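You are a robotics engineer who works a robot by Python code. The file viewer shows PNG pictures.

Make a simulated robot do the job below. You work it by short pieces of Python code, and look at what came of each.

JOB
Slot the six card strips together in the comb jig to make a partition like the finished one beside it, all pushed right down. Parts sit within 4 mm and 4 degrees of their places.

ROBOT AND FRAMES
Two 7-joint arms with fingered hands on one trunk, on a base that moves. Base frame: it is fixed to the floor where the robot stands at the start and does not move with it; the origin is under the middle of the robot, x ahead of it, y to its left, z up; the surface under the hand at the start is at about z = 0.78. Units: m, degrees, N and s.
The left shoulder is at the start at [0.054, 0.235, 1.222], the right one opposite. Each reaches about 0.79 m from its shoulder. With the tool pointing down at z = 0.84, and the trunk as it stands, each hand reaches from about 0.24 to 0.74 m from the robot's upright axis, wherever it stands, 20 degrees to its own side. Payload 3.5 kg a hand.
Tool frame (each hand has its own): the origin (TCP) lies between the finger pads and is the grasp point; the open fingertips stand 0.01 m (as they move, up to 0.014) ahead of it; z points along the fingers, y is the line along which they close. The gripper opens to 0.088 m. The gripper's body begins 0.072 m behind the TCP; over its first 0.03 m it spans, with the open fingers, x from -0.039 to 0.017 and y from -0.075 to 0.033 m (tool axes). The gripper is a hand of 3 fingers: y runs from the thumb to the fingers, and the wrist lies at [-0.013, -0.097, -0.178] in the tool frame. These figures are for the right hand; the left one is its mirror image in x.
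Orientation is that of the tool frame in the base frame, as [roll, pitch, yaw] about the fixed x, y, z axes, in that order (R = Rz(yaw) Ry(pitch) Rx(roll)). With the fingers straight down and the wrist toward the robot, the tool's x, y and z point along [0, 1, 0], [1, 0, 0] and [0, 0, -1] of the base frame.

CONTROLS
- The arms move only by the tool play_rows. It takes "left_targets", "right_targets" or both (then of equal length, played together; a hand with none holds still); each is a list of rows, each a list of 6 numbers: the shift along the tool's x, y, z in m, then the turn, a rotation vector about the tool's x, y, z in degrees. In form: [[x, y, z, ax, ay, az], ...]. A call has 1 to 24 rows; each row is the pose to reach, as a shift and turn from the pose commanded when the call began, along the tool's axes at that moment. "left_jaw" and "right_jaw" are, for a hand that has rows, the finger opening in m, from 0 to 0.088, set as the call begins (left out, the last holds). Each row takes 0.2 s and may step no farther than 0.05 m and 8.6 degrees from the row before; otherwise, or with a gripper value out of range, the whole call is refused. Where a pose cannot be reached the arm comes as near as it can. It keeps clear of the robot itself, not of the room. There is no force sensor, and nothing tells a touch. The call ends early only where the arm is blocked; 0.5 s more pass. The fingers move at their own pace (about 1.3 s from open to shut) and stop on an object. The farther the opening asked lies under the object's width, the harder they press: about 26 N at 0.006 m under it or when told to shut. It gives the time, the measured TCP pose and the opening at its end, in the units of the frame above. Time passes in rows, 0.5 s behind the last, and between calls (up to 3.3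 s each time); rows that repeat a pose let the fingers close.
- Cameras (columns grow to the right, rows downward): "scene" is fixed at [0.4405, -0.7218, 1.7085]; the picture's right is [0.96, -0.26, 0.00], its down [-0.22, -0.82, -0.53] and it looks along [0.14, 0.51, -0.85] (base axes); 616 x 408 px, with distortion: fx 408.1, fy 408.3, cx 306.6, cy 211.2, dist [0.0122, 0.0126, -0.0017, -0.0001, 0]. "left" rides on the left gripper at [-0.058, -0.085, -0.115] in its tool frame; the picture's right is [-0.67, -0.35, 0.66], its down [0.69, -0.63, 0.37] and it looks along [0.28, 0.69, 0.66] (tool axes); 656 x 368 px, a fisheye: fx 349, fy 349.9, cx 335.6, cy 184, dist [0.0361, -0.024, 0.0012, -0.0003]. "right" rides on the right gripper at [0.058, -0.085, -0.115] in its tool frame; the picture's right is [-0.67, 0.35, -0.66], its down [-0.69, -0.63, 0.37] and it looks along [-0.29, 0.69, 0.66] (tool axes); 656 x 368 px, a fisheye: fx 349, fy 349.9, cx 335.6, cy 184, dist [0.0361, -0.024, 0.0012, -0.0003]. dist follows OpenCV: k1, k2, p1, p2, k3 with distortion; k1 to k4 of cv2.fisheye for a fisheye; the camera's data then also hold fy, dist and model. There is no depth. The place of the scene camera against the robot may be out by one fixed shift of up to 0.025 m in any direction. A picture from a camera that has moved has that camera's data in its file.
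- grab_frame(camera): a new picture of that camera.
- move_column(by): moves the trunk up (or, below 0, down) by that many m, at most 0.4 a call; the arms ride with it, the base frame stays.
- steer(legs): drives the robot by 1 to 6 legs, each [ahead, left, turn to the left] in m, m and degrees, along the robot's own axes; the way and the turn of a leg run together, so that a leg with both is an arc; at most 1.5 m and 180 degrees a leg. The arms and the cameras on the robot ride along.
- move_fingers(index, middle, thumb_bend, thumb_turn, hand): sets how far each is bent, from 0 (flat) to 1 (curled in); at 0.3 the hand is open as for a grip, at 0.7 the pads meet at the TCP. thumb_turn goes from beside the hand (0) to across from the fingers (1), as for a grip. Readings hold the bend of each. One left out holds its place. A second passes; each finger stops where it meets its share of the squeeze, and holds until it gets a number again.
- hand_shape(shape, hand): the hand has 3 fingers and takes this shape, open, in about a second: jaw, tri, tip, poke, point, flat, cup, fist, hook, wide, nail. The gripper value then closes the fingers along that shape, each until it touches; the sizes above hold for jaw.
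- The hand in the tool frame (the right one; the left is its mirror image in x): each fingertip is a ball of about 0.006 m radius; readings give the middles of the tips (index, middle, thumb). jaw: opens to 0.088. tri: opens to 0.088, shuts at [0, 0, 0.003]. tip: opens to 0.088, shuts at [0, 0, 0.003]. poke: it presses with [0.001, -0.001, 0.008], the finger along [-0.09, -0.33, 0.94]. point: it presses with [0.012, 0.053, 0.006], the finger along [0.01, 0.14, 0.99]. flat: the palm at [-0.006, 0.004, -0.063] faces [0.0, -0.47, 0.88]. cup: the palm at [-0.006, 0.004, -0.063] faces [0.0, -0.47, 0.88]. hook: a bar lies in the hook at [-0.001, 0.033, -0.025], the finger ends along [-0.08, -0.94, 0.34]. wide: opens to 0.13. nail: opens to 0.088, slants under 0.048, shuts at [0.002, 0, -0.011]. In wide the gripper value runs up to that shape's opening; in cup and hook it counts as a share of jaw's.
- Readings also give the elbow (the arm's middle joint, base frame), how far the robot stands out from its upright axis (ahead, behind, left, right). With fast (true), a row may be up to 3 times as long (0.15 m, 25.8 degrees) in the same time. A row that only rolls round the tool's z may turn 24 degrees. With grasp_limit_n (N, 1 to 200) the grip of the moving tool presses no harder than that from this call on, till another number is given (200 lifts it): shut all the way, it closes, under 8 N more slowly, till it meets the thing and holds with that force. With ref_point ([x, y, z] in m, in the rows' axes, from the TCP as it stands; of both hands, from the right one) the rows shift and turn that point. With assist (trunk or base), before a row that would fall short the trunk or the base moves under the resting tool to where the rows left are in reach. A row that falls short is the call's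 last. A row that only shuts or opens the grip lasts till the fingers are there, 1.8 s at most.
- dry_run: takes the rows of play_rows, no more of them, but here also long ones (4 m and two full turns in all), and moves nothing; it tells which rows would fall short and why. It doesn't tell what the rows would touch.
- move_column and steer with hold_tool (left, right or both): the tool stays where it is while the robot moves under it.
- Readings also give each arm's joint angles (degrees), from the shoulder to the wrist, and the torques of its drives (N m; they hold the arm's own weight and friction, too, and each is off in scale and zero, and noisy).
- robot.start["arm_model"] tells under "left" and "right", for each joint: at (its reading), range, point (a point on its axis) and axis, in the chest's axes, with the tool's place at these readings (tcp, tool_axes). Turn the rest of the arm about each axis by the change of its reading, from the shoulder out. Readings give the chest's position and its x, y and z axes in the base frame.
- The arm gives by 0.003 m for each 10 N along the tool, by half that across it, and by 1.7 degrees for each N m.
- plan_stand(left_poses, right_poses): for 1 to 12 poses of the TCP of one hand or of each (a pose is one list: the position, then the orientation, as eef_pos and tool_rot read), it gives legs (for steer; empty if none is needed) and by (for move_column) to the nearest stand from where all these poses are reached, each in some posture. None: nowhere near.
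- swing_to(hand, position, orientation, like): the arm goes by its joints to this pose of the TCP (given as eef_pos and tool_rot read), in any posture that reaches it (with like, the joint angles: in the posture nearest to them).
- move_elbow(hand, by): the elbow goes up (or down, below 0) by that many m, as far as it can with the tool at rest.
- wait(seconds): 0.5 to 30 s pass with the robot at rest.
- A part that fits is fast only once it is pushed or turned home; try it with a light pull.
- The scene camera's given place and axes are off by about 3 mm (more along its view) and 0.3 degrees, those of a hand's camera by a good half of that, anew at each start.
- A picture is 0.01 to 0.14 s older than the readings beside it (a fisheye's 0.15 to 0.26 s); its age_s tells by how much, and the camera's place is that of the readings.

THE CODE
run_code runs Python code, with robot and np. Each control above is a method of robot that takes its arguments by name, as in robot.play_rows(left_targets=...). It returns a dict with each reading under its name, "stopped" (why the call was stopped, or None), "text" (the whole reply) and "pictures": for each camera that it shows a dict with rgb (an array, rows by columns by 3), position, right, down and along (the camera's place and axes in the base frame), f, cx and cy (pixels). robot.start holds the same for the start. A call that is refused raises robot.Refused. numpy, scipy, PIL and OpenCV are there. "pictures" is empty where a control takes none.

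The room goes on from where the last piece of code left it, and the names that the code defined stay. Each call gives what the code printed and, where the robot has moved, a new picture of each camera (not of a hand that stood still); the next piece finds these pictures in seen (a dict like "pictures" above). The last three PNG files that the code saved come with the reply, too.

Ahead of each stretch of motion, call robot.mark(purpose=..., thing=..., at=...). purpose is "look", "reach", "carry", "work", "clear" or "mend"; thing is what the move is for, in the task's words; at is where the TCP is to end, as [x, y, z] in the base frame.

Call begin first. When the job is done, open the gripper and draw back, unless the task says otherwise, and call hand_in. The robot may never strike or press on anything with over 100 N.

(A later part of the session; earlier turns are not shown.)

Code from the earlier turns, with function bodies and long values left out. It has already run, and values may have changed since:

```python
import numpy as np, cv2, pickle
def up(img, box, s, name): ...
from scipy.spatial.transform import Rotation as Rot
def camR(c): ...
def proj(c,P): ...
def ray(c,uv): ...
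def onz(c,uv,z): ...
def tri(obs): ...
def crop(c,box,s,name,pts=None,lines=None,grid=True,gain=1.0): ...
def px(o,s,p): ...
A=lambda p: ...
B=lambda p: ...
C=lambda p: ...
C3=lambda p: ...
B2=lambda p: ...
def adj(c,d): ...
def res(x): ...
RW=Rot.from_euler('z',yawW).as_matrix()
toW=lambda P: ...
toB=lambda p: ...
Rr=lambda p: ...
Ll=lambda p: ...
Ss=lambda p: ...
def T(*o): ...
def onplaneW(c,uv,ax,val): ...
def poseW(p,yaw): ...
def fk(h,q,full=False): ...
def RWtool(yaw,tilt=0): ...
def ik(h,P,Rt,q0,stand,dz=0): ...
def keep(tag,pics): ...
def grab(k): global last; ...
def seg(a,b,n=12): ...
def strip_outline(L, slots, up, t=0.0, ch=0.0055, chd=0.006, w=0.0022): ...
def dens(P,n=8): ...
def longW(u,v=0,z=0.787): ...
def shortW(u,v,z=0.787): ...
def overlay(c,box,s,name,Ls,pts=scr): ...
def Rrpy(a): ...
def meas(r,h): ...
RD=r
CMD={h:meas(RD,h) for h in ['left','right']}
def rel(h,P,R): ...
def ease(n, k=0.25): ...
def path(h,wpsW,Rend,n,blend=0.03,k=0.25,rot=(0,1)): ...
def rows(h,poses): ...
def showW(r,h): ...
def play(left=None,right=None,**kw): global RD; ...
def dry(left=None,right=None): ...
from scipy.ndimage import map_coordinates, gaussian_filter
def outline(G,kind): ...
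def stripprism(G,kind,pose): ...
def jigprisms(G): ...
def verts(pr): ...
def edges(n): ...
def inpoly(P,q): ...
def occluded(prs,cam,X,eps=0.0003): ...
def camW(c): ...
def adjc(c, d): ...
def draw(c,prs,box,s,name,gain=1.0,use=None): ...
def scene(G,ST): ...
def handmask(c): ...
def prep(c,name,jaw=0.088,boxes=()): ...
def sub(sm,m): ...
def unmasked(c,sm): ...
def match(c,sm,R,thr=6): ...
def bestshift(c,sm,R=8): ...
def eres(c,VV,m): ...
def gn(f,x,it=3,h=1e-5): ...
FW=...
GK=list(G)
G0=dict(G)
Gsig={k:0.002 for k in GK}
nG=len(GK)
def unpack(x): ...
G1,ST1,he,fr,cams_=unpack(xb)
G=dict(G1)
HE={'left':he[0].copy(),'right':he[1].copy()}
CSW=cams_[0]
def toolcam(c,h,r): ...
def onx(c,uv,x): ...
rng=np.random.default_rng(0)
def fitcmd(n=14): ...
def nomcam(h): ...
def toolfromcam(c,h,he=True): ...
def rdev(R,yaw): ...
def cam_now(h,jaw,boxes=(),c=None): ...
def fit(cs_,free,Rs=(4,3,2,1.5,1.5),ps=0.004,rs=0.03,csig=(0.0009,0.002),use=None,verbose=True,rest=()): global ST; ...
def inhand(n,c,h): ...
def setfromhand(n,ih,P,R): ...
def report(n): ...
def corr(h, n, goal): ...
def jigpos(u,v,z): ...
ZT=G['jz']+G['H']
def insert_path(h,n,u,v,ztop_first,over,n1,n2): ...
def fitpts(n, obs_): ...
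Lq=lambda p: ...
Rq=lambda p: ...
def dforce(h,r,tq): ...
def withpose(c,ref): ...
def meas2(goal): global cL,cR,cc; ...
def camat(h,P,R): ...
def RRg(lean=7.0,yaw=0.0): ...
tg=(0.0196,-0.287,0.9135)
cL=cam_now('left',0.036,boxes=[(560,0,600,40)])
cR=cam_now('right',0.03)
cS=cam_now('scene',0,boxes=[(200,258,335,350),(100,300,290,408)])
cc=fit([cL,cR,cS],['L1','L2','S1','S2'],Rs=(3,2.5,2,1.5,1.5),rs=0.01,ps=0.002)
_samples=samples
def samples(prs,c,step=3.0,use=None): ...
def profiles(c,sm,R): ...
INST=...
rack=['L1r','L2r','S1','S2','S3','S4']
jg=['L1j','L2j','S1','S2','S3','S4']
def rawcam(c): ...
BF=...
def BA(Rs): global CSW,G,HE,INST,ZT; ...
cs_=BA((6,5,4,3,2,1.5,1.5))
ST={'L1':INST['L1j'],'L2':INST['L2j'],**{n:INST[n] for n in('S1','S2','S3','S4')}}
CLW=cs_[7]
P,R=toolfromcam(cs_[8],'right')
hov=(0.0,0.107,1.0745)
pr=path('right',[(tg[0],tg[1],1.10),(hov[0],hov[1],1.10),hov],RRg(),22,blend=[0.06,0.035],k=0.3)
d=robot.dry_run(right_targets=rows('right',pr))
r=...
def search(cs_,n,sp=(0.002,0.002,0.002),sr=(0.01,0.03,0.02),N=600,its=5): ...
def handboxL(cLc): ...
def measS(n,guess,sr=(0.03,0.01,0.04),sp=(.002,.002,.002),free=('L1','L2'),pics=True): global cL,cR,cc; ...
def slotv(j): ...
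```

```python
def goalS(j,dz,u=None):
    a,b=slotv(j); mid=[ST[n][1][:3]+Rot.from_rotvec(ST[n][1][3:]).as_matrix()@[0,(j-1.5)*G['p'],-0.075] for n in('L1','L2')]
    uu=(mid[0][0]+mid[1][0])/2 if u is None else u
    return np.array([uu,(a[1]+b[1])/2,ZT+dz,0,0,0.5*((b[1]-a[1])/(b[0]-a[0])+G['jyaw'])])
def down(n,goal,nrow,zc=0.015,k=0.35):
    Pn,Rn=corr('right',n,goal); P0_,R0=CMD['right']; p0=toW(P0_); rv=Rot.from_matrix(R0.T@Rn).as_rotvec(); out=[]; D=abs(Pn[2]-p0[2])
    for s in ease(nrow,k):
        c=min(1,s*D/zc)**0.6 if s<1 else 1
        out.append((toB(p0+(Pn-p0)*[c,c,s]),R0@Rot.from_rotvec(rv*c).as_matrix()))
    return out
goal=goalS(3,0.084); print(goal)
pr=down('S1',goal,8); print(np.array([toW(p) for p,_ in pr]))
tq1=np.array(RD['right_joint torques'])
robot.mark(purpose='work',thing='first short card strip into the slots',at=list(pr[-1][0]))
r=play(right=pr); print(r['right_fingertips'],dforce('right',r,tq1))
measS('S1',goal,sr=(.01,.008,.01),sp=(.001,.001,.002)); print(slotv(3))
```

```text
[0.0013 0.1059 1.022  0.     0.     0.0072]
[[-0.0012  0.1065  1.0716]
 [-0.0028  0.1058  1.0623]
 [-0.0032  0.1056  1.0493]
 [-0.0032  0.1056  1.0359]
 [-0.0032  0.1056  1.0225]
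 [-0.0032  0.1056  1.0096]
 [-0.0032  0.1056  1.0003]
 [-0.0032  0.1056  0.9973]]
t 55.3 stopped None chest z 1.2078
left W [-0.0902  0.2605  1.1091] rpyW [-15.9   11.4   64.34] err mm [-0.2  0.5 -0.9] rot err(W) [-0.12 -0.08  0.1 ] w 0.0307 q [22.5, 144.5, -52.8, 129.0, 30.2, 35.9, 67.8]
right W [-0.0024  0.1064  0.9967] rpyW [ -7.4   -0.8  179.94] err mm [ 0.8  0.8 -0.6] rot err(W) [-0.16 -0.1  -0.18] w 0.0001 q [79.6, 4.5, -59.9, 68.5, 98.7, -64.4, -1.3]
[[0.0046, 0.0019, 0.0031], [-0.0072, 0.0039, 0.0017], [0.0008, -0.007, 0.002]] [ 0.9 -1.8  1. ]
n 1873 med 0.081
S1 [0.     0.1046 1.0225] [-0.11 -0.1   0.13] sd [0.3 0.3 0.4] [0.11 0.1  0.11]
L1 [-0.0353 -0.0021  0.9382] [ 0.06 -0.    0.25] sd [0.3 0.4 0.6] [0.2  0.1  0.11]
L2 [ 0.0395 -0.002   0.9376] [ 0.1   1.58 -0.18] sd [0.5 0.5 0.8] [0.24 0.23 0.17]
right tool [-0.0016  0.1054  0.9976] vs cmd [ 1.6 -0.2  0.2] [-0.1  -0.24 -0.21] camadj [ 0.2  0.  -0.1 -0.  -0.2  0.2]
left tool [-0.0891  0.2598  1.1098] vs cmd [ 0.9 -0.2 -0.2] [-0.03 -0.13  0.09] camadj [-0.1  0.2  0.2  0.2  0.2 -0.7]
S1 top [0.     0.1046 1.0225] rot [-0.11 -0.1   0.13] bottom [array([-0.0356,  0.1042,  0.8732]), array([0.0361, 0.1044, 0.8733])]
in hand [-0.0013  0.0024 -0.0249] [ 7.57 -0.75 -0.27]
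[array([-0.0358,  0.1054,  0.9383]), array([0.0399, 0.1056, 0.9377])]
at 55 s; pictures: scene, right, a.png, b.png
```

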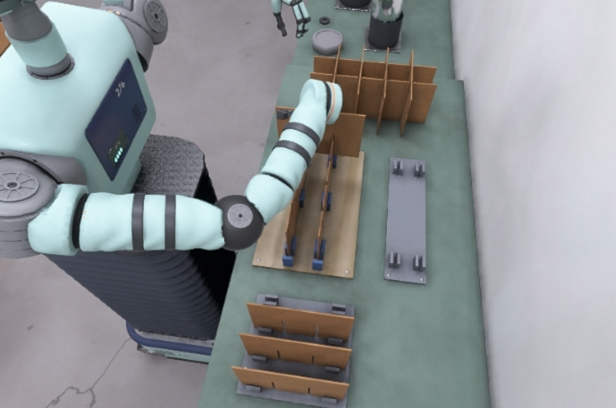

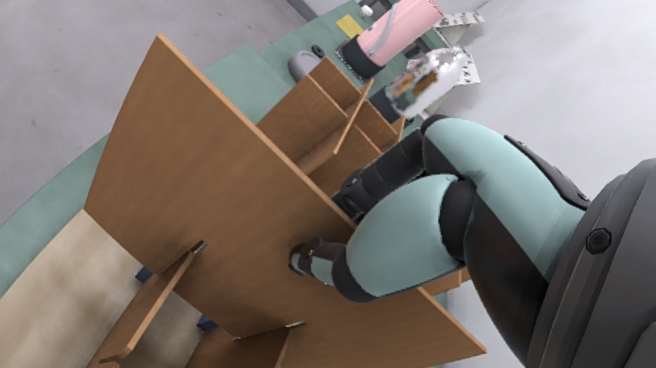

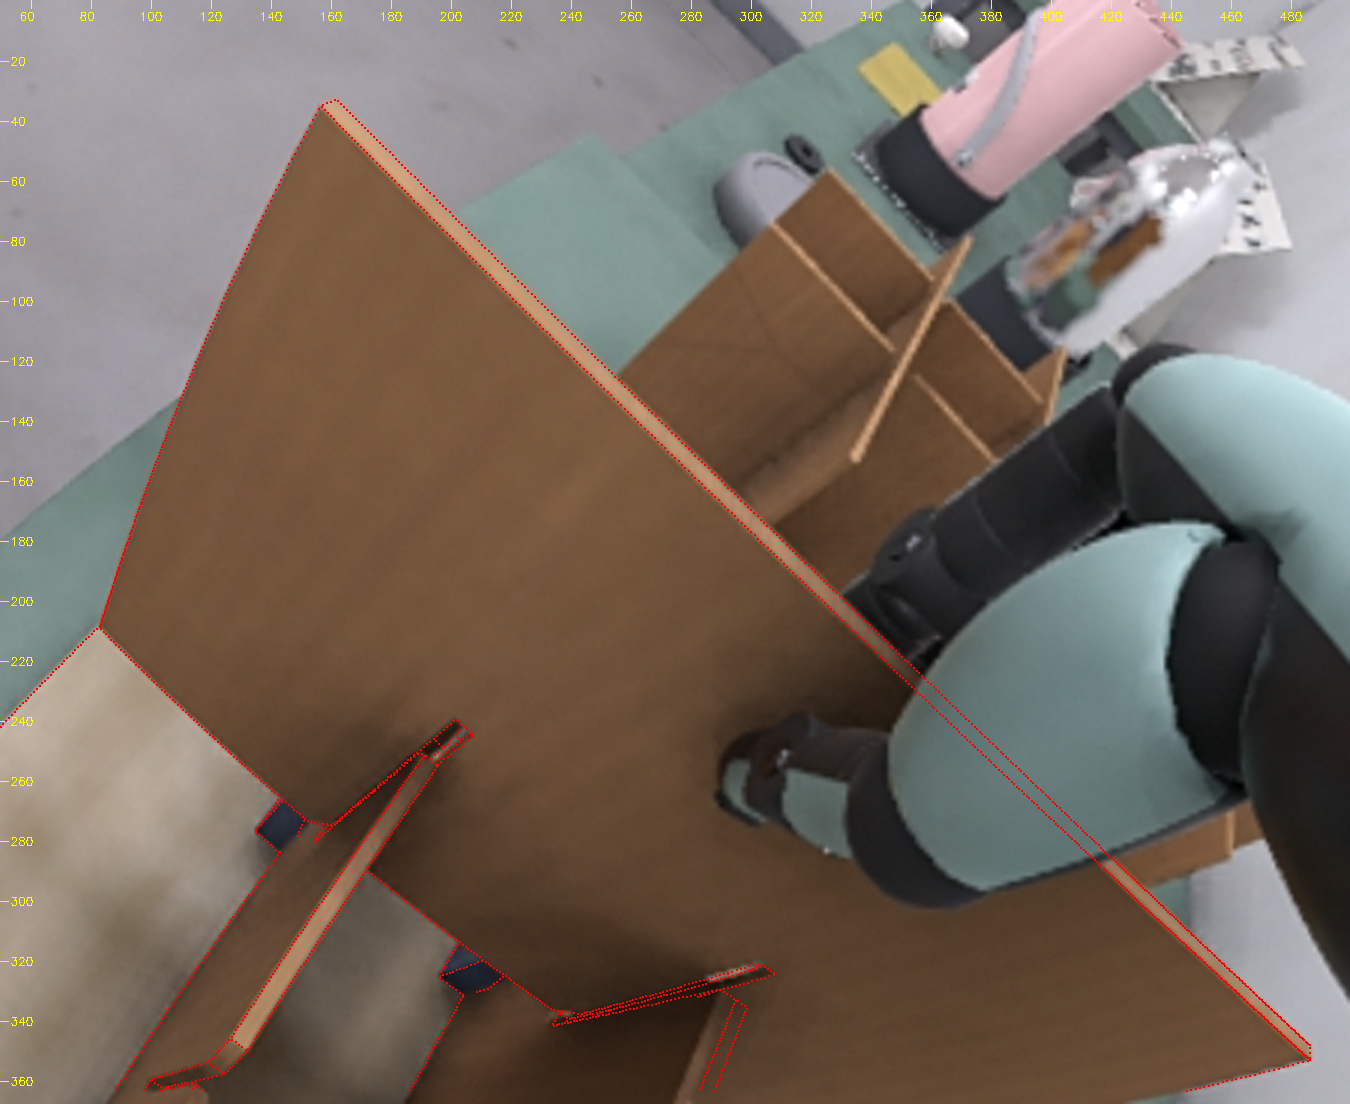

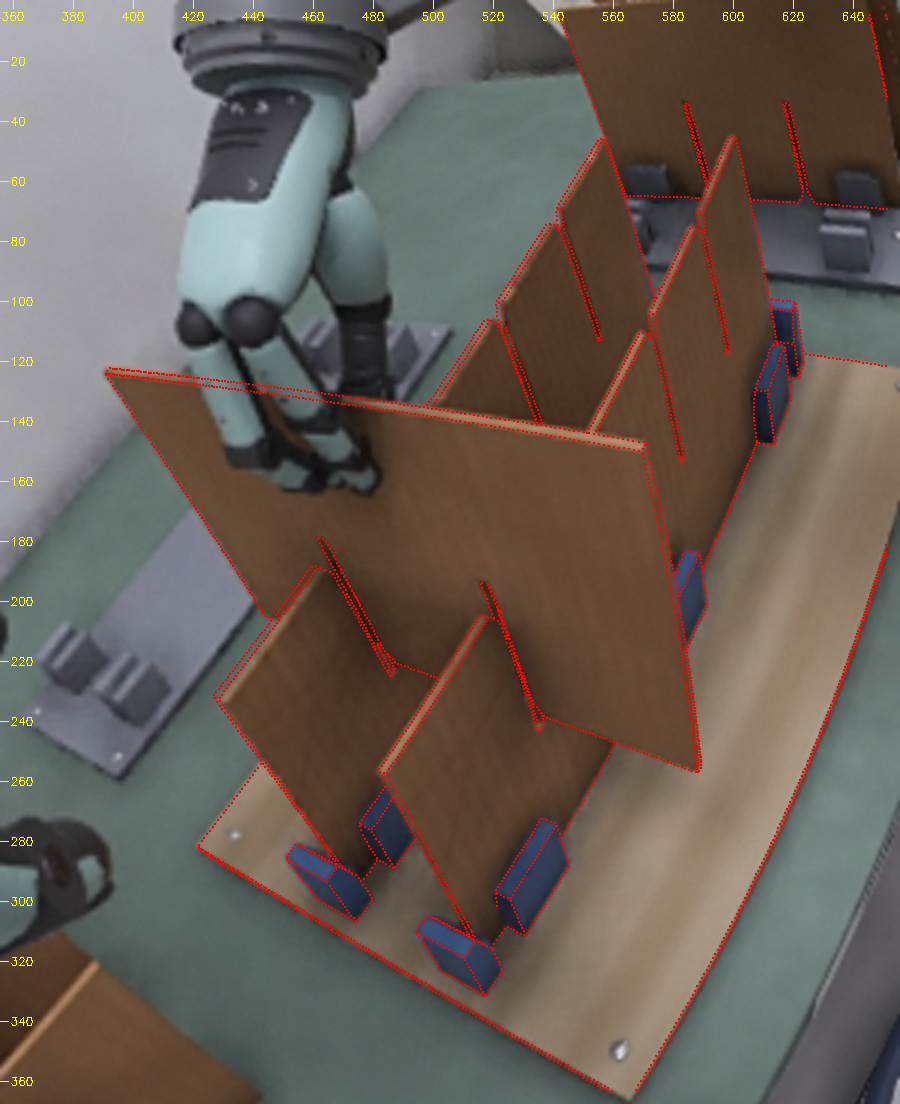

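```python
ST['L2']=('L',jigpos(G['p']/2,0,ZT))
cc=fit(cc,['S1','L1','L2'],Rs=(3,2,1.5,1.5),ps=0.001,rs=0.006); print(slotv(3))
goal=goalS(3,0.056); print(goal)
pr=down('S1',goal,4,zc=0.006)
robot.mark(purpose='work',thing='first short card strip right down',at=list(pr[-1][0]-[0,0,0.058]))
r=play(right=pr); F=dforce('right',r,tq1); print(r['right_fingertips'],F)
measS('S1',goal,sr=(.005,.005,.005),sp=(.001,.001,.003),pics=False)
if F[2]<8 and abs(ST['S1'][1][2]-goal[2])<0.003:
    goal=goalS(3,-0.0025); pr=down('S1',goal,7)
    r=play(right=pr); F=dforce('right',r,tq1); print(r['right_fingertips'],F)
    measS('S1',goalS(3,0),sr=(.005,.005,.005),sp=(.001,.001,.003))
```

```text
n 1906 med 0.076
S1 [-0.      0.1046  1.0226] [-0.15 -0.12  0.09] sd [0.3 0.3 0.4] [0.11 0.1  0.11]
L1 [-0.0352 -0.0021  0.9381] [0.06 0.02 0.25] sd [0.3 0.4 0.6] [0.21 0.1  0.11]
L2 [ 0.0362 -0.0015  0.9376] [ 0.04 -0.02  0.09] sd [0.4 0.5 0.7] [0.25 0.3  0.17]
right tool [-0.0015  0.1054  0.9977] vs cmd [ 1.7 -0.2  0.4] [-0.11 -0.23 -0.21] camadj [ 0.2 -0.  -0.1 -0.1 -0.2  0. ]
left tool [-0.089   0.2598  1.1097] vs cmd [ 1.  -0.2 -0.3] [-0.04 -0.13  0.07] camadj [ 0.   0.1  0.2  0.2  0.3 -0.1]
[array([-0.0357,  0.1054,  0.9382]), array([0.0361, 0.106 , 0.9377])]
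[0.0002 0.1057 0.994  0.     0.     0.0055]
t 56.4 stopped None chest z 1.2078
left W [-0.091   0.2596  1.1103] rpyW [-15.9   11.4   64.34] err mm [-1.  -0.4  0.3] rot err(W) [-0.12 -0.08  0.1 ] w 0.0307 q [22.5, 144.5, -52.8, 128.9, 30.2, 35.9, 67.8]
right W [-0.0015  0.1061  0.9692] rpyW [  -7.8    -1.   -179.56] err mm [ 1.5 -0.6  0.5] rot err(W) [ 0.09 -0.02  0.09] w 0.0001 q [76.4, 3.2, -60.4, 66.4, 97.3, -62.3, -5.5]
[[0.0046, 0.0019, 0.0031], [-0.0072, 0.0039, 0.0017], [0.0014, -0.0063, 0.0025]] [ 1.5 -2.9  1.6]
n 1778 med 0.077
S1 [0.0009 0.1041 0.9952] [0.36 0.04 0.38] sd [0.3 0.3 0.4] [0.11 0.1  0.11]
L1 [-0.0351 -0.0027  0.9382] [0.07 0.09 0.25] sd [0.3 0.3 0.6] [0.19 0.1  0.1 ]
L2 [ 0.0363 -0.0018  0.9378] [0.06 0.03 0.11] sd [0.5 0.6 0.7] [0.23 0.17 0.16]
right tool [-0.0009  0.1053  0.9701] vs cmd [ 2.2 -1.4  1.3] [ 0.07 -0.28  0.03] camadj [ 0.1  0.2 -0.4 -0.3  0.2  0.1]
left tool [-0.0893  0.2599  1.1094] vs cmd [ 0.7 -0.1 -0.6] [-0.05 -0.18  0.08] camadj [-0.1  0.2  0.2  0.7  0.2 -0.5]
S1 top [0.0009 0.1041 0.9952] rot [0.36 0.04 0.38] bottom [array([-0.0351,  0.1048,  0.846 ]), array([0.0366, 0.1052, 0.8459])]
in hand [-0.0014  0.0022 -0.0251] [ 7.42 -0.7  -0.06]
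t 58.3 stopped None chest z 1.2082
left W [-0.0914  0.2592  1.1105] rpyW [-15.9   11.4   64.34] err mm [-1.4 -0.8  0.5] rot err(W) [-0.12 -0.08  0.1 ] w 0.0307 q [22.4, 144.3, -52.8, 128.8, 30.1, 35.9, 67.8]
right W [-0.0033  0.1067  0.9123] rpyW [  -7.5    -1.   -179.56] err mm [ 0.5 -1.1  3.3] rot err(W) [0.15 0.02 0.06] w 0.0001 q [71.3, -0.3, -61.9, 60.2, 94.5, -58.3, -12.9]
[[0.0045, 0.0028, 0.003], [-0.0083, 0.0031, 0.0026], [0.0017, -0.0059, 0.0025]] [ 3.2 -2.6  9.2]
n 1888 med 0.07
S1 [0.0004 0.1049 0.9377] [-0.06  0.11  0.07] sd [0.3 0.3 0.4] [0.13 0.11 0.11]
L1 [-0.0349 -0.0025  0.9379] [0.02 0.11 0.23] sd [0.3 0.4 0.5] [0.15 0.1  0.08]
L2 [ 0.0364 -0.0017  0.9378] [0.1  0.02 0.07] sd [0.6 0.6 0.6] [0.23 0.24 0.19]
right tool [-0.0013  0.1057  0.9121] vs cmd [ 2.4 -2.1  3.1] [ 0.07 -0.05  0.03] camadj [ 0.1 -0.  -0.1  0.2  0.3  0.1]
left tool [-0.0893  0.2592  1.1102] vs cmd [ 0.7 -0.8  0.2] [ 0.02 -0.11  0.05] camadj [ 0.   0.1  0.2 -0.   0.2 -0.1]
S1 top [0.0004 0.1049 0.9377] rot [-0.06  0.11  0.07] bottom [array([-0.0357,  0.1047,  0.7885]), array([0.0359, 0.1048, 0.7883])]
in hand [-0.0013  0.0026 -0.0254] [ 7.48 -0.84  0.28]
at 58 s; pictures: scene, right, a.png, b.png
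```

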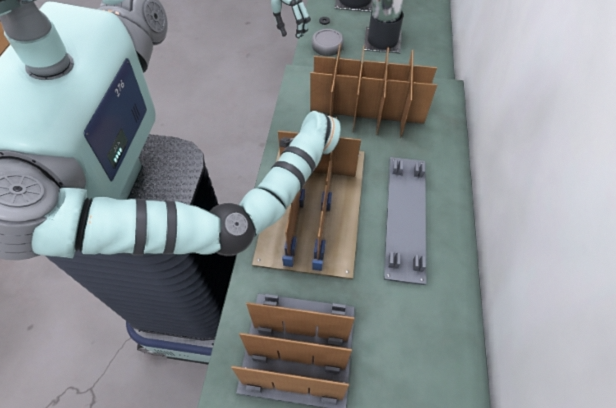

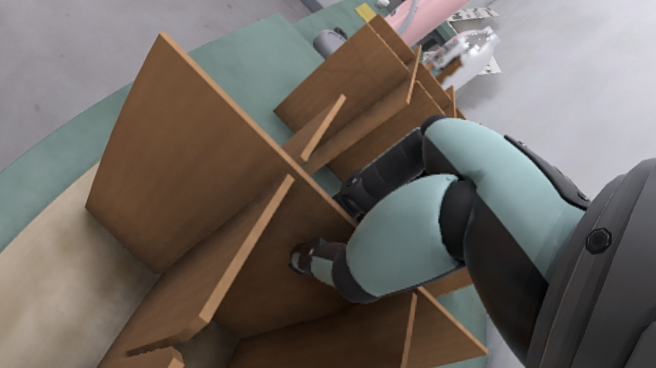

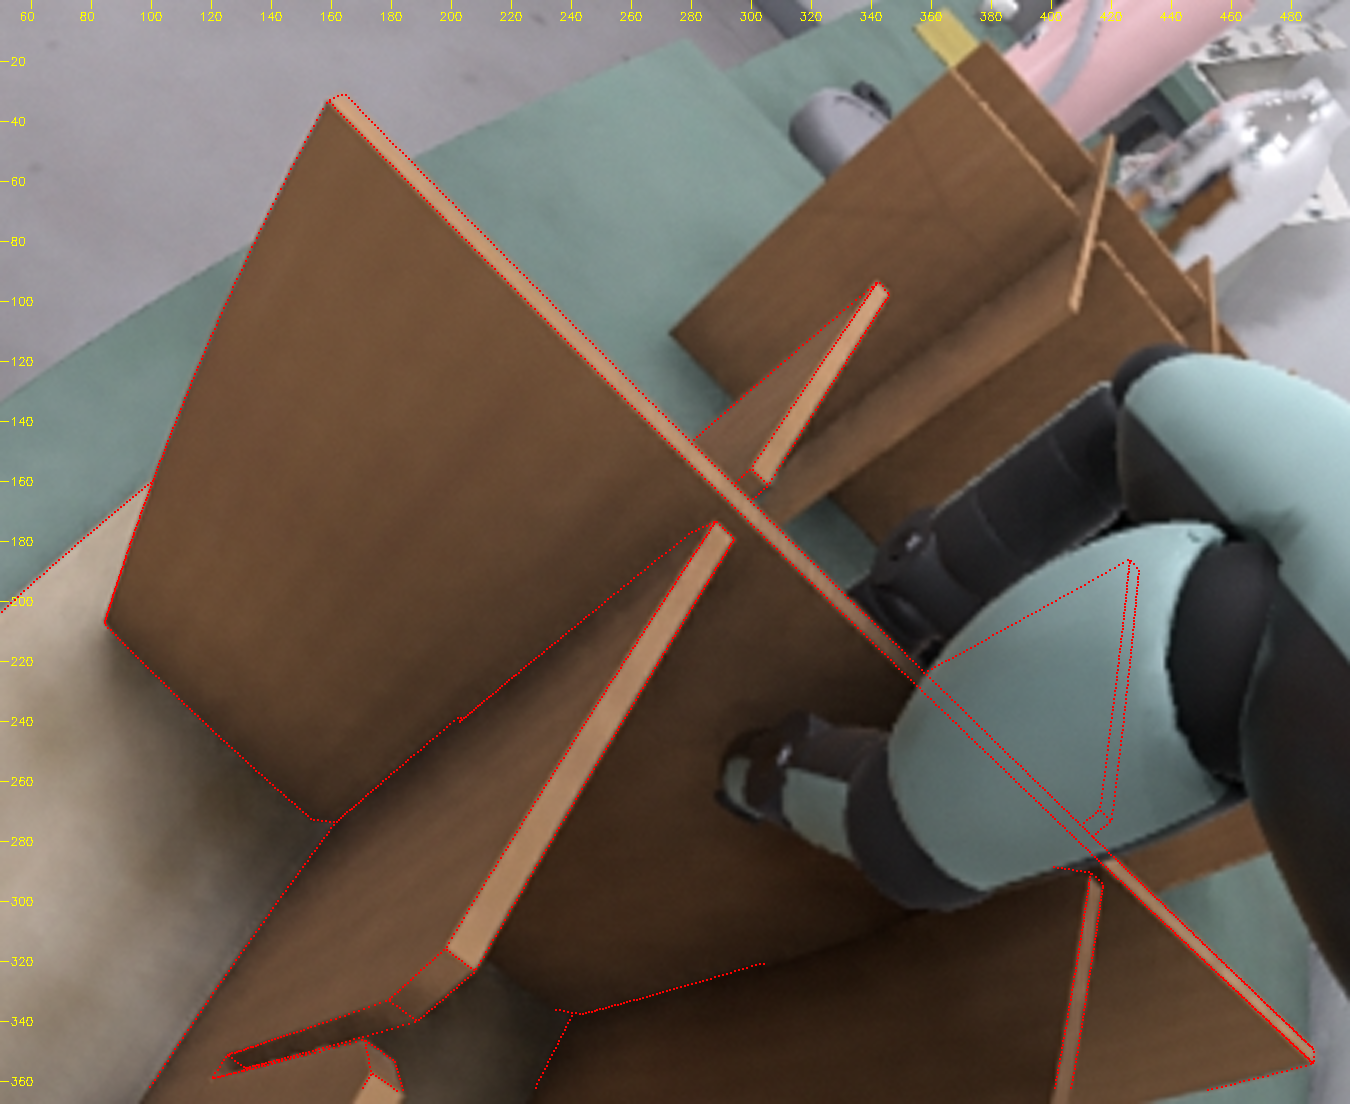

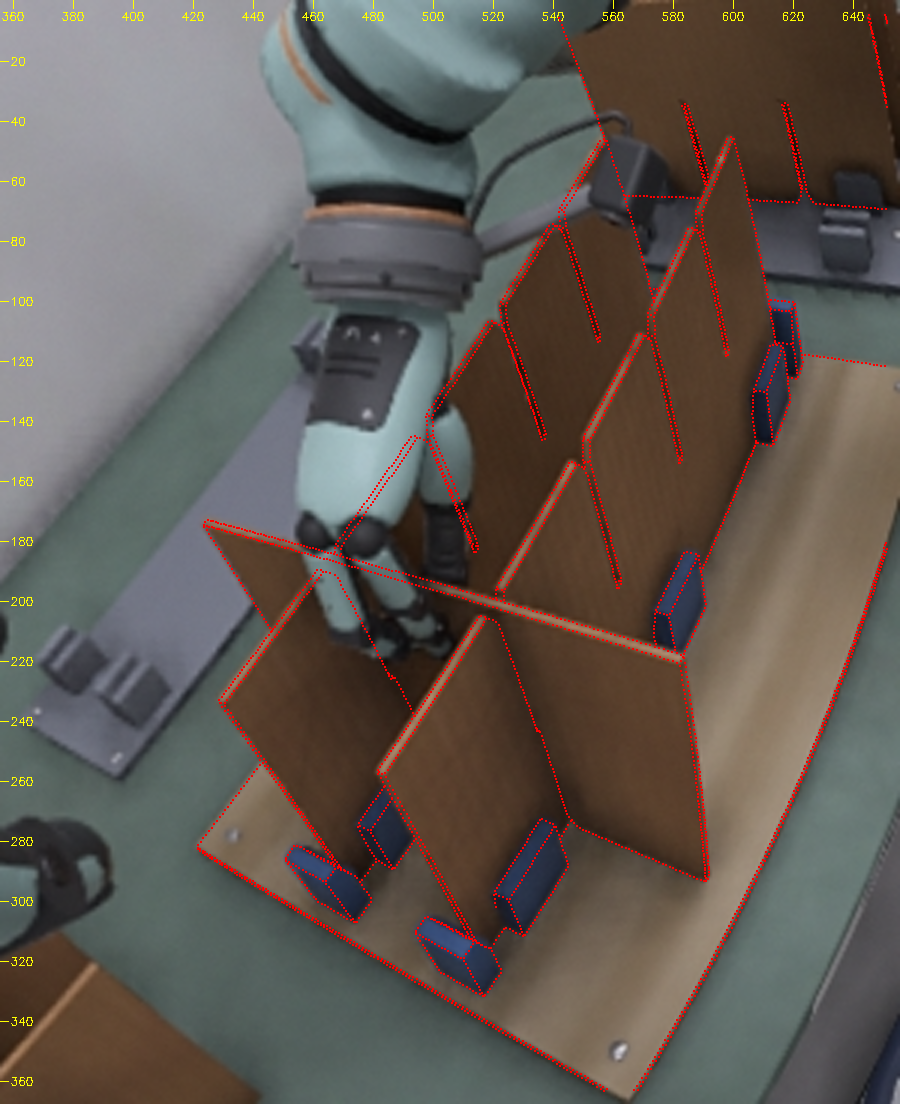

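```python
Rhov=RW@Rot.from_euler('z',-0.2,degrees=True).as_matrix()@RW.T@CMD['right'][1]
def fetch(n,label,prev,nrow):
    global tg
    Pc,Rc=CMD['right']; p0=toW(Pc); s=ST[n][1]
    tg=(s[0]-0.0019,s[1]-0.0013,0.9135)
    pr=path('right',[(p0[0],p0[1],0.995),(tg[0],tg[1],0.995),tg],RRg(),nrow,blend=[0.04,0.04],k=0.35,rot=(0.15,0.8))
    d=robot.dry_run(right_targets=rows('right',pr)); print(d['text'][:40]); assert 'every row is in reach' in d['text']
    robot.mark(purpose='clear',thing=prev,at=list(toB(p0+[0,0,0.05])))
    play(right=[CMD['right']],right_jaw=0.028)
    robot.mark(purpose='reach',thing=label,at=list(toB(tg)))
    r=play(right=pr); print(r['right_fingertips'])
fetch('S2','second short card strip','first short card strip',23)
cR=cam_now('right',0.03); cL=withpose(cam_now('left',0.036),CLW); handboxL(cL)
cc=fit([cR,cL],['S1','L1','L2'],Rs=(6,5,4,3,2,1.5),ps=0.001,rs=0.005)
draw(cc[0],scene(G,ST),(0,0,500,368),3,'a.png')
```

```text
every row is in reach
right fingertips a
t 59.7 stopped None chest z 1.2095
left W [-0.0915  0.2598  1.1104] rpyW [-15.9   11.4   64.34] err mm [-1.5 -0.2  0.4] rot err(W) [-0.12 -0.08  0.1 ] w 0.0307 q [22.5, 144.5, -53.0, 129.0, 30.1, 36.0, 67.7]
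right W [-0.0023  0.1081  0.909 ] rpyW [  -7.4    -1.   -179.66] err mm [ 1.5  0.3 -0. ] rot err(W) [ 0.05  0.02 -0.04] w 0.0288 q [71.1, -0.4, -62.1, 60.0, 94.3, -58.1, -13.1]
t 65.1 stopped None chest z 1.2094
left W [-0.0894  0.2582  1.1101] rpyW [-15.9   11.2   64.44] err mm [ 0.6 -1.8  0.1] rot err(W) [ 0.06 -0.17  0.2 ] w 0.0307 q [22.4, 144.4, -53.0, 128.7, 30.0, 36.1, 67.7]
right W [ 0.0209 -0.3476  0.9141] rpyW [ -6.8   -0.1  179.94] err mm [ 1.2 -0.8  0.6] rot err(W) [-0.2   0.1  -0.06] w 0.0291 q [39.6, 60.9, -39.3, 93.7, 130.3, -78.7, -44.1]
[[0.005, 0.0194, 0.0026], [-0.0101, 0.0203, 0.0031], [0.0008, -0.0213, 0.002]]
n 2776 med 0.093
S1 [0.0001 0.1047 0.9376] [-0.08  0.03  0.13] sd [0.5 0.4 0.6] [0.27 0.22 0.18]
L1 [-0.0352 -0.0026  0.938 ] [0.03 0.08 0.17] sd [0.3 0.6 0.5] [0.18 0.15 0.09]
L2 [ 0.0365 -0.0021  0.9378] [0.08 0.   0.04] sd [0.4 0.5 0.5] [0.18 0.2  0.13]
right tool [ 0.0209 -0.3469  0.9142] vs cmd [ 1.1 -0.1  0.7] [-0.14 -0.01 -0.01] camadj [-0.7 -1.8 -1.2  0.2 -0.5 -0.1]
left tool [-0.0894  0.259   1.1102] vs cmd [ 0.6 -1.   0.2] [ 0.02 -0.11  0.04] camadj [ 0.3 -0.2  0.4  0.3  0.7 -0.4]
at 65 s; pictures: scene, right, a.png
```

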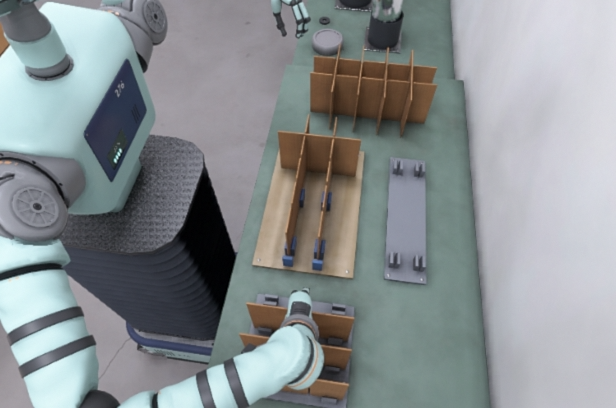

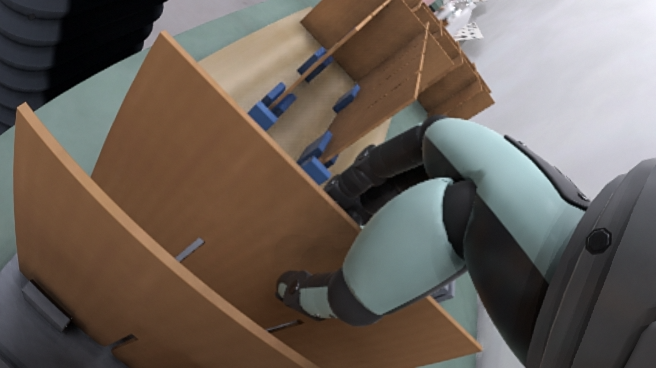

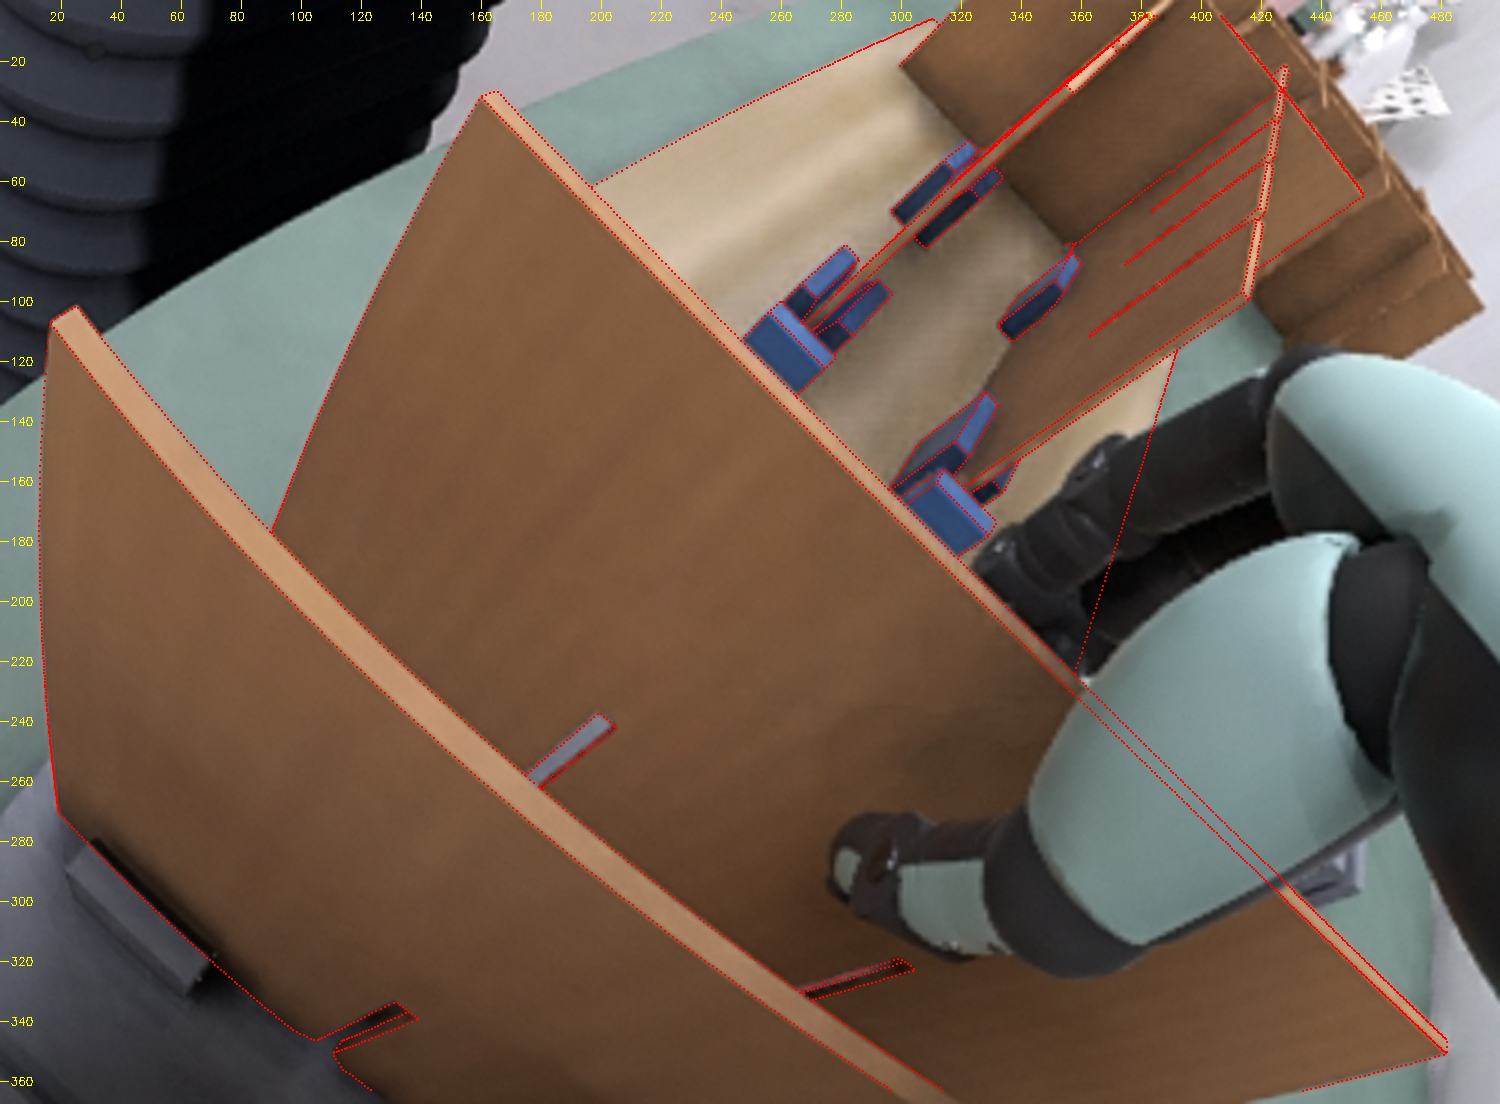

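```python
def carry(n,label,j,nrow):
    r=play(right=[CMD['right']],right_jaw=0.0); print(r['right_fingertips'])
    gl=goalS(j,0.161); hov=(gl[0]-0.003,gl[1]+0.001,1.0745)
    pr=path('right',[(tg[0],tg[1],1.10),(hov[0],hov[1],1.10),hov],Rhov,nrow,blend=[0.06,0.035],k=0.3,rot=(0.25,0.85))
    d=robot.dry_run(right_targets=rows('right',pr)); print(d['text'][:40]); assert 'every row is in reach' in d['text']
    robot.mark(purpose='carry',thing=label,at=list(toB(hov)))
    r=play(right=pr); print(r['right_fingertips'])
    measS(n,gl,sr=(0.035,0.012,0.06)); print(slotv(j))
carry('S2','second short card strip',2,22)
```

```text
t 67.2 stopped None chest z 1.2094
left W [-0.0895  0.2582  1.1101] rpyW [-15.9   11.4   64.34] err mm [ 0.5 -1.8  0.1] rot err(W) [-0.12 -0.08  0.1 ] w 0.0307 q [22.4, 144.4, -53.0, 128.7, 30.0, 36.1, 67.7]
right W [ 0.0209 -0.3475  0.9141] rpyW [ -6.8   -0.1  179.94] err mm [ 1.1 -0.7  0.6] rot err(W) [-0.2   0.1  -0.06] w 0.0004 q [39.5, 60.9, -39.3, 93.8, 130.3, -78.7, -44.1]
[[0.0049, 0.0033, 0.0027], [-0.0101, 0.0037, 0.0027], [0.0001, -0.0059, 0.0012]]
every row is in reach
right fingertips a
t 72.6 stopped None chest z 1.2098
left W [-0.0904  0.2594  1.1097] rpyW [-15.9   11.4   64.34] err mm [-0.4 -0.6 -0.3] rot err(W) [-0.12 -0.08  0.1 ] w 0.0307 q [22.5, 144.5, -53.0, 128.9, 30.1, 36.1, 67.6]
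right W [-0.0005  0.0322  1.073 ] rpyW [  -7.4    -1.   -179.96] err mm [ 2.  -2.3 -1.5] rot err(W) [ 0.05  0.02 -0.14] w 0.0002 q [84.0, 20.7, -58.4, 85.5, 109.0, -69.7, 6.0]
[[0.0049, 0.0033, 0.0027], [-0.0101, 0.0037, 0.0027], [-0.0006, -0.0058, 0.0006]]
n 2175 med 0.086
S2 [0.0024 0.035  1.0986] [-2.81 -0.17  2.21] sd [0.4 0.4 0.4] [0.11 0.09 0.11]
L1 [-0.0351 -0.0027  0.9379] [0.03 0.05 0.19] sd [0.2 0.5 0.6] [0.21 0.13 0.12]
L2 [ 0.0366 -0.0023  0.9377] [0.08 0.02 0.04] sd [0.4 0.5 0.7] [0.24 0.17 0.24]
right tool [0.0006 0.034  1.0735] vs cmd [ 3.1 -0.5 -1. ] [-0.02 -0.22  0.04] camadj [ 0.1  0.1  0.1 -0.2 -0.3  0. ]
left tool [-0.0893  0.2601  1.1099] vs cmd [ 0.7  0.1 -0.1] [-0.04 -0.11  0.06] camadj [-0.1  0.2  0.2  0.3  0.3 -0.5]
S2 top [0.0024 0.035  1.0986] rot [-2.81 -0.17  2.21] bottom [array([-0.0328,  0.0263,  0.9494]), array([0.0388, 0.0291, 0.9495])]
in hand [-0.0014  0.0042 -0.0247] [10.15 -0.8  -2.04]
[array([-0.0352,  0.0331,  0.9379]), array([0.0366, 0.0335, 0.9378])]
at 73 s; pictures: scene, right, a.png, b.png
```

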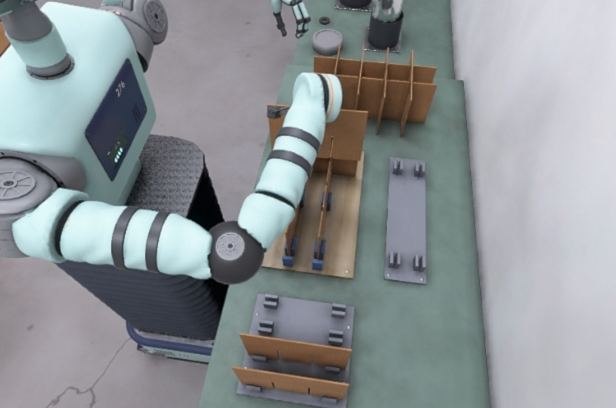

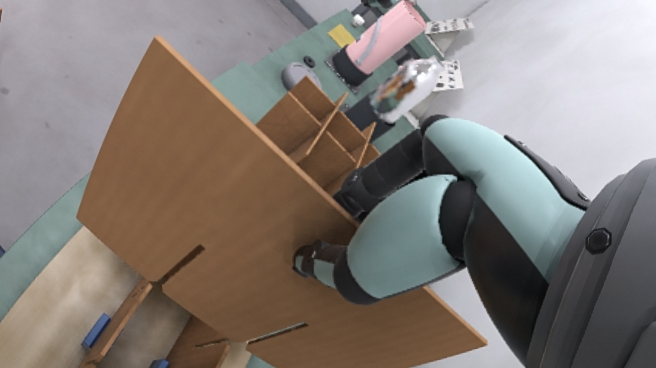

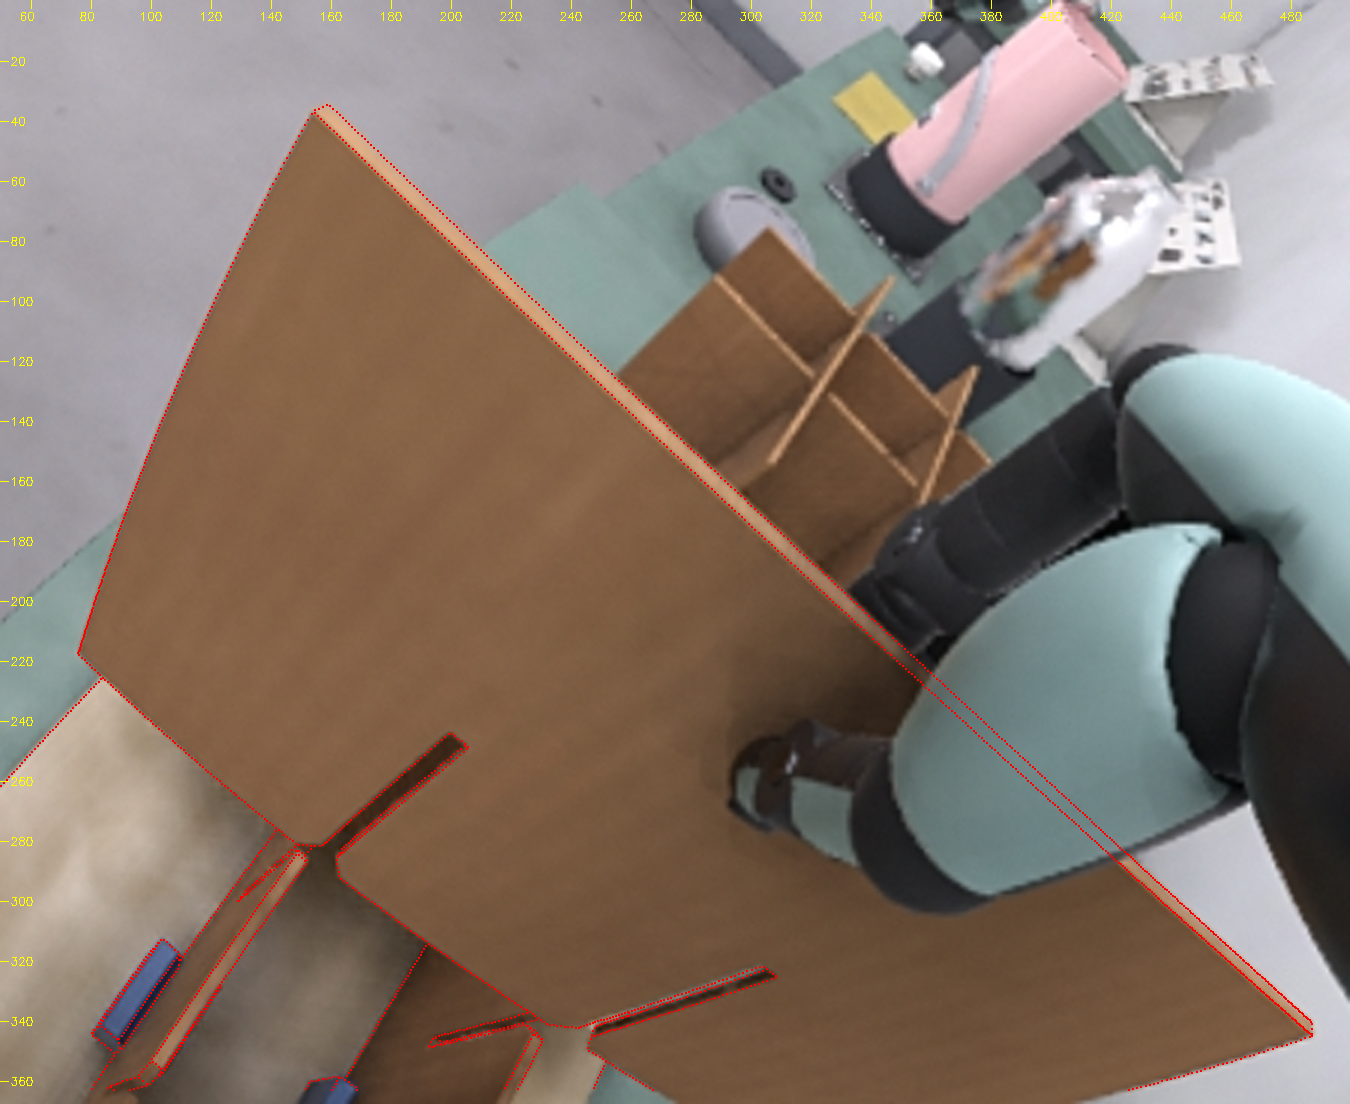

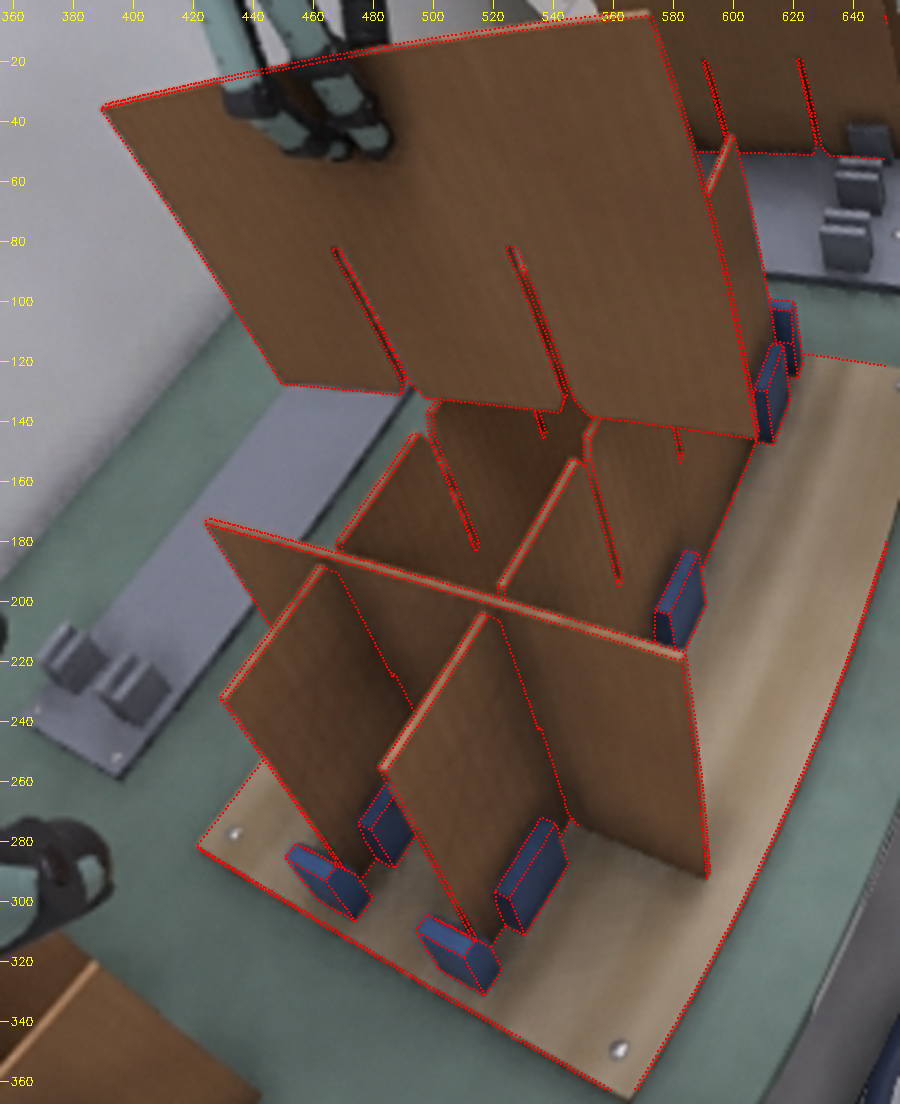

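```python
def entry(n,j,n1=3,n2=6):
    g1=goalS(j,0.153); g2=goalS(j,0.084)
    P1,R1=corr('right',n,g1); P2,R2=corr('right',n,g2); P0_,R0=CMD['right']; p0=toW(P0_); rv=Rot.from_matrix(R0.T@R1).as_rotvec(); out=[]
    for i in range(1,n1+1):
        s=i/n1; c=np.sin(s*np.pi/2); out.append((toB(p0+(P1-p0)*[c,c,s**2]),R0@Rot.from_rotvec(rv*c).as_matrix()))
    t=np.arange(1,n2+1)/n2
    for s in 0.3*(1-(1-t)**2)+0.7*(3*t**2-2*t**3): out.append((toB(P1+(P2-P1)*s),R2))
    return out,g2
pr,goal=entry('S2',2); print(np.array([toW(p) for p,_ in pr]))
tq1=np.array(RD['right_joint torques'])
robot.mark(purpose='work',thing='second short card strip into the slots',at=list(pr[-1][0]))
r=play(right=pr); print(r['right_fingertips'],dforce('right',r,tq1))
measS('S2',goal,sr=(.01,.008,.015),sp=(.001,.001,.002)); print(slotv(2))
```

```text
[[-0.0034  0.0343  1.0737]
 [-0.0041  0.0342  1.0712]
 [-0.0043  0.0342  1.067 ]
 [-0.0043  0.0342  1.0571]
 [-0.0043  0.0342  1.0429]
 [-0.0043  0.0342  1.0273]
 [-0.0043  0.0342  1.0128]
 [-0.0043  0.0342  1.0021]
 [-0.0043  0.0342  0.998 ]]
t 74.7 stopped None chest z 1.2098
left W [-0.0904  0.2594  1.1097] rpyW [-15.9   11.4   64.34] err mm [-0.4 -0.6 -0.3] rot err(W) [-0.12 -0.08  0.1 ] w 0.0307 q [22.5, 144.5, -53.0, 128.9, 30.1, 36.1, 67.6]
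right W [-0.0027  0.0352  0.9976] rpyW [-10.    -1.4  178.64] err mm [ 1.6  1.1 -0.4] rot err(W) [-0.15  0.21  0.38] w 0.0002 q [74.1, 19.3, -61.0, 86.3, 99.0, -61.6, 1.9]
[[0.0052, 0.0015, 0.0026], [-0.0101, 0.0037, 0.0027], [-0.0006, -0.0058, 0.0006]] [ 0.7 -1.8  0.9]
n 1926 med 0.084
S2 [0.0014 0.0319 1.0244] [0.02 0.67 1.04] sd [0.3 0.3 0.4] [0.12 0.1  0.11]
L1 [-0.036  -0.0029  0.9375] [ 0.05 -0.    0.23] sd [0.2 0.4 0.6] [0.21 0.25 0.11]
L2 [ 0.0367 -0.0022  0.9381] [0.08 0.12 0.09] sd [0.4 0.5 0.7] [0.23 0.17 0.18]
right tool [-0.0009  0.0322  0.9993] vs cmd [ 3.4 -2.   1.4] [-0.11  0.39  0.19] camadj [-0.4 -0.4 -0.1  0.5 -0.9  0.7]
left tool [-0.0884  0.2601  1.11  ] vs cmd [ 1.6  0.1 -0. ] [-0.05  0.04  0.04] camadj [-0.1  0.2  0.3  0.   1.  -0.3]
S2 top [0.0014 0.0319 1.0244] rot [0.02 0.67 1.04] bottom [array([-0.0362,  0.0312,  0.8756]), array([0.0354, 0.0325, 0.8747])]
in hand [-0.0016  0.0041 -0.0248] [10.06 -0.69 -2.66]
[array([-0.0361,  0.033 ,  0.9376]), array([0.0367, 0.0337, 0.9381])]
at 75 s; pictures: scene, right, a.png, b.png
```

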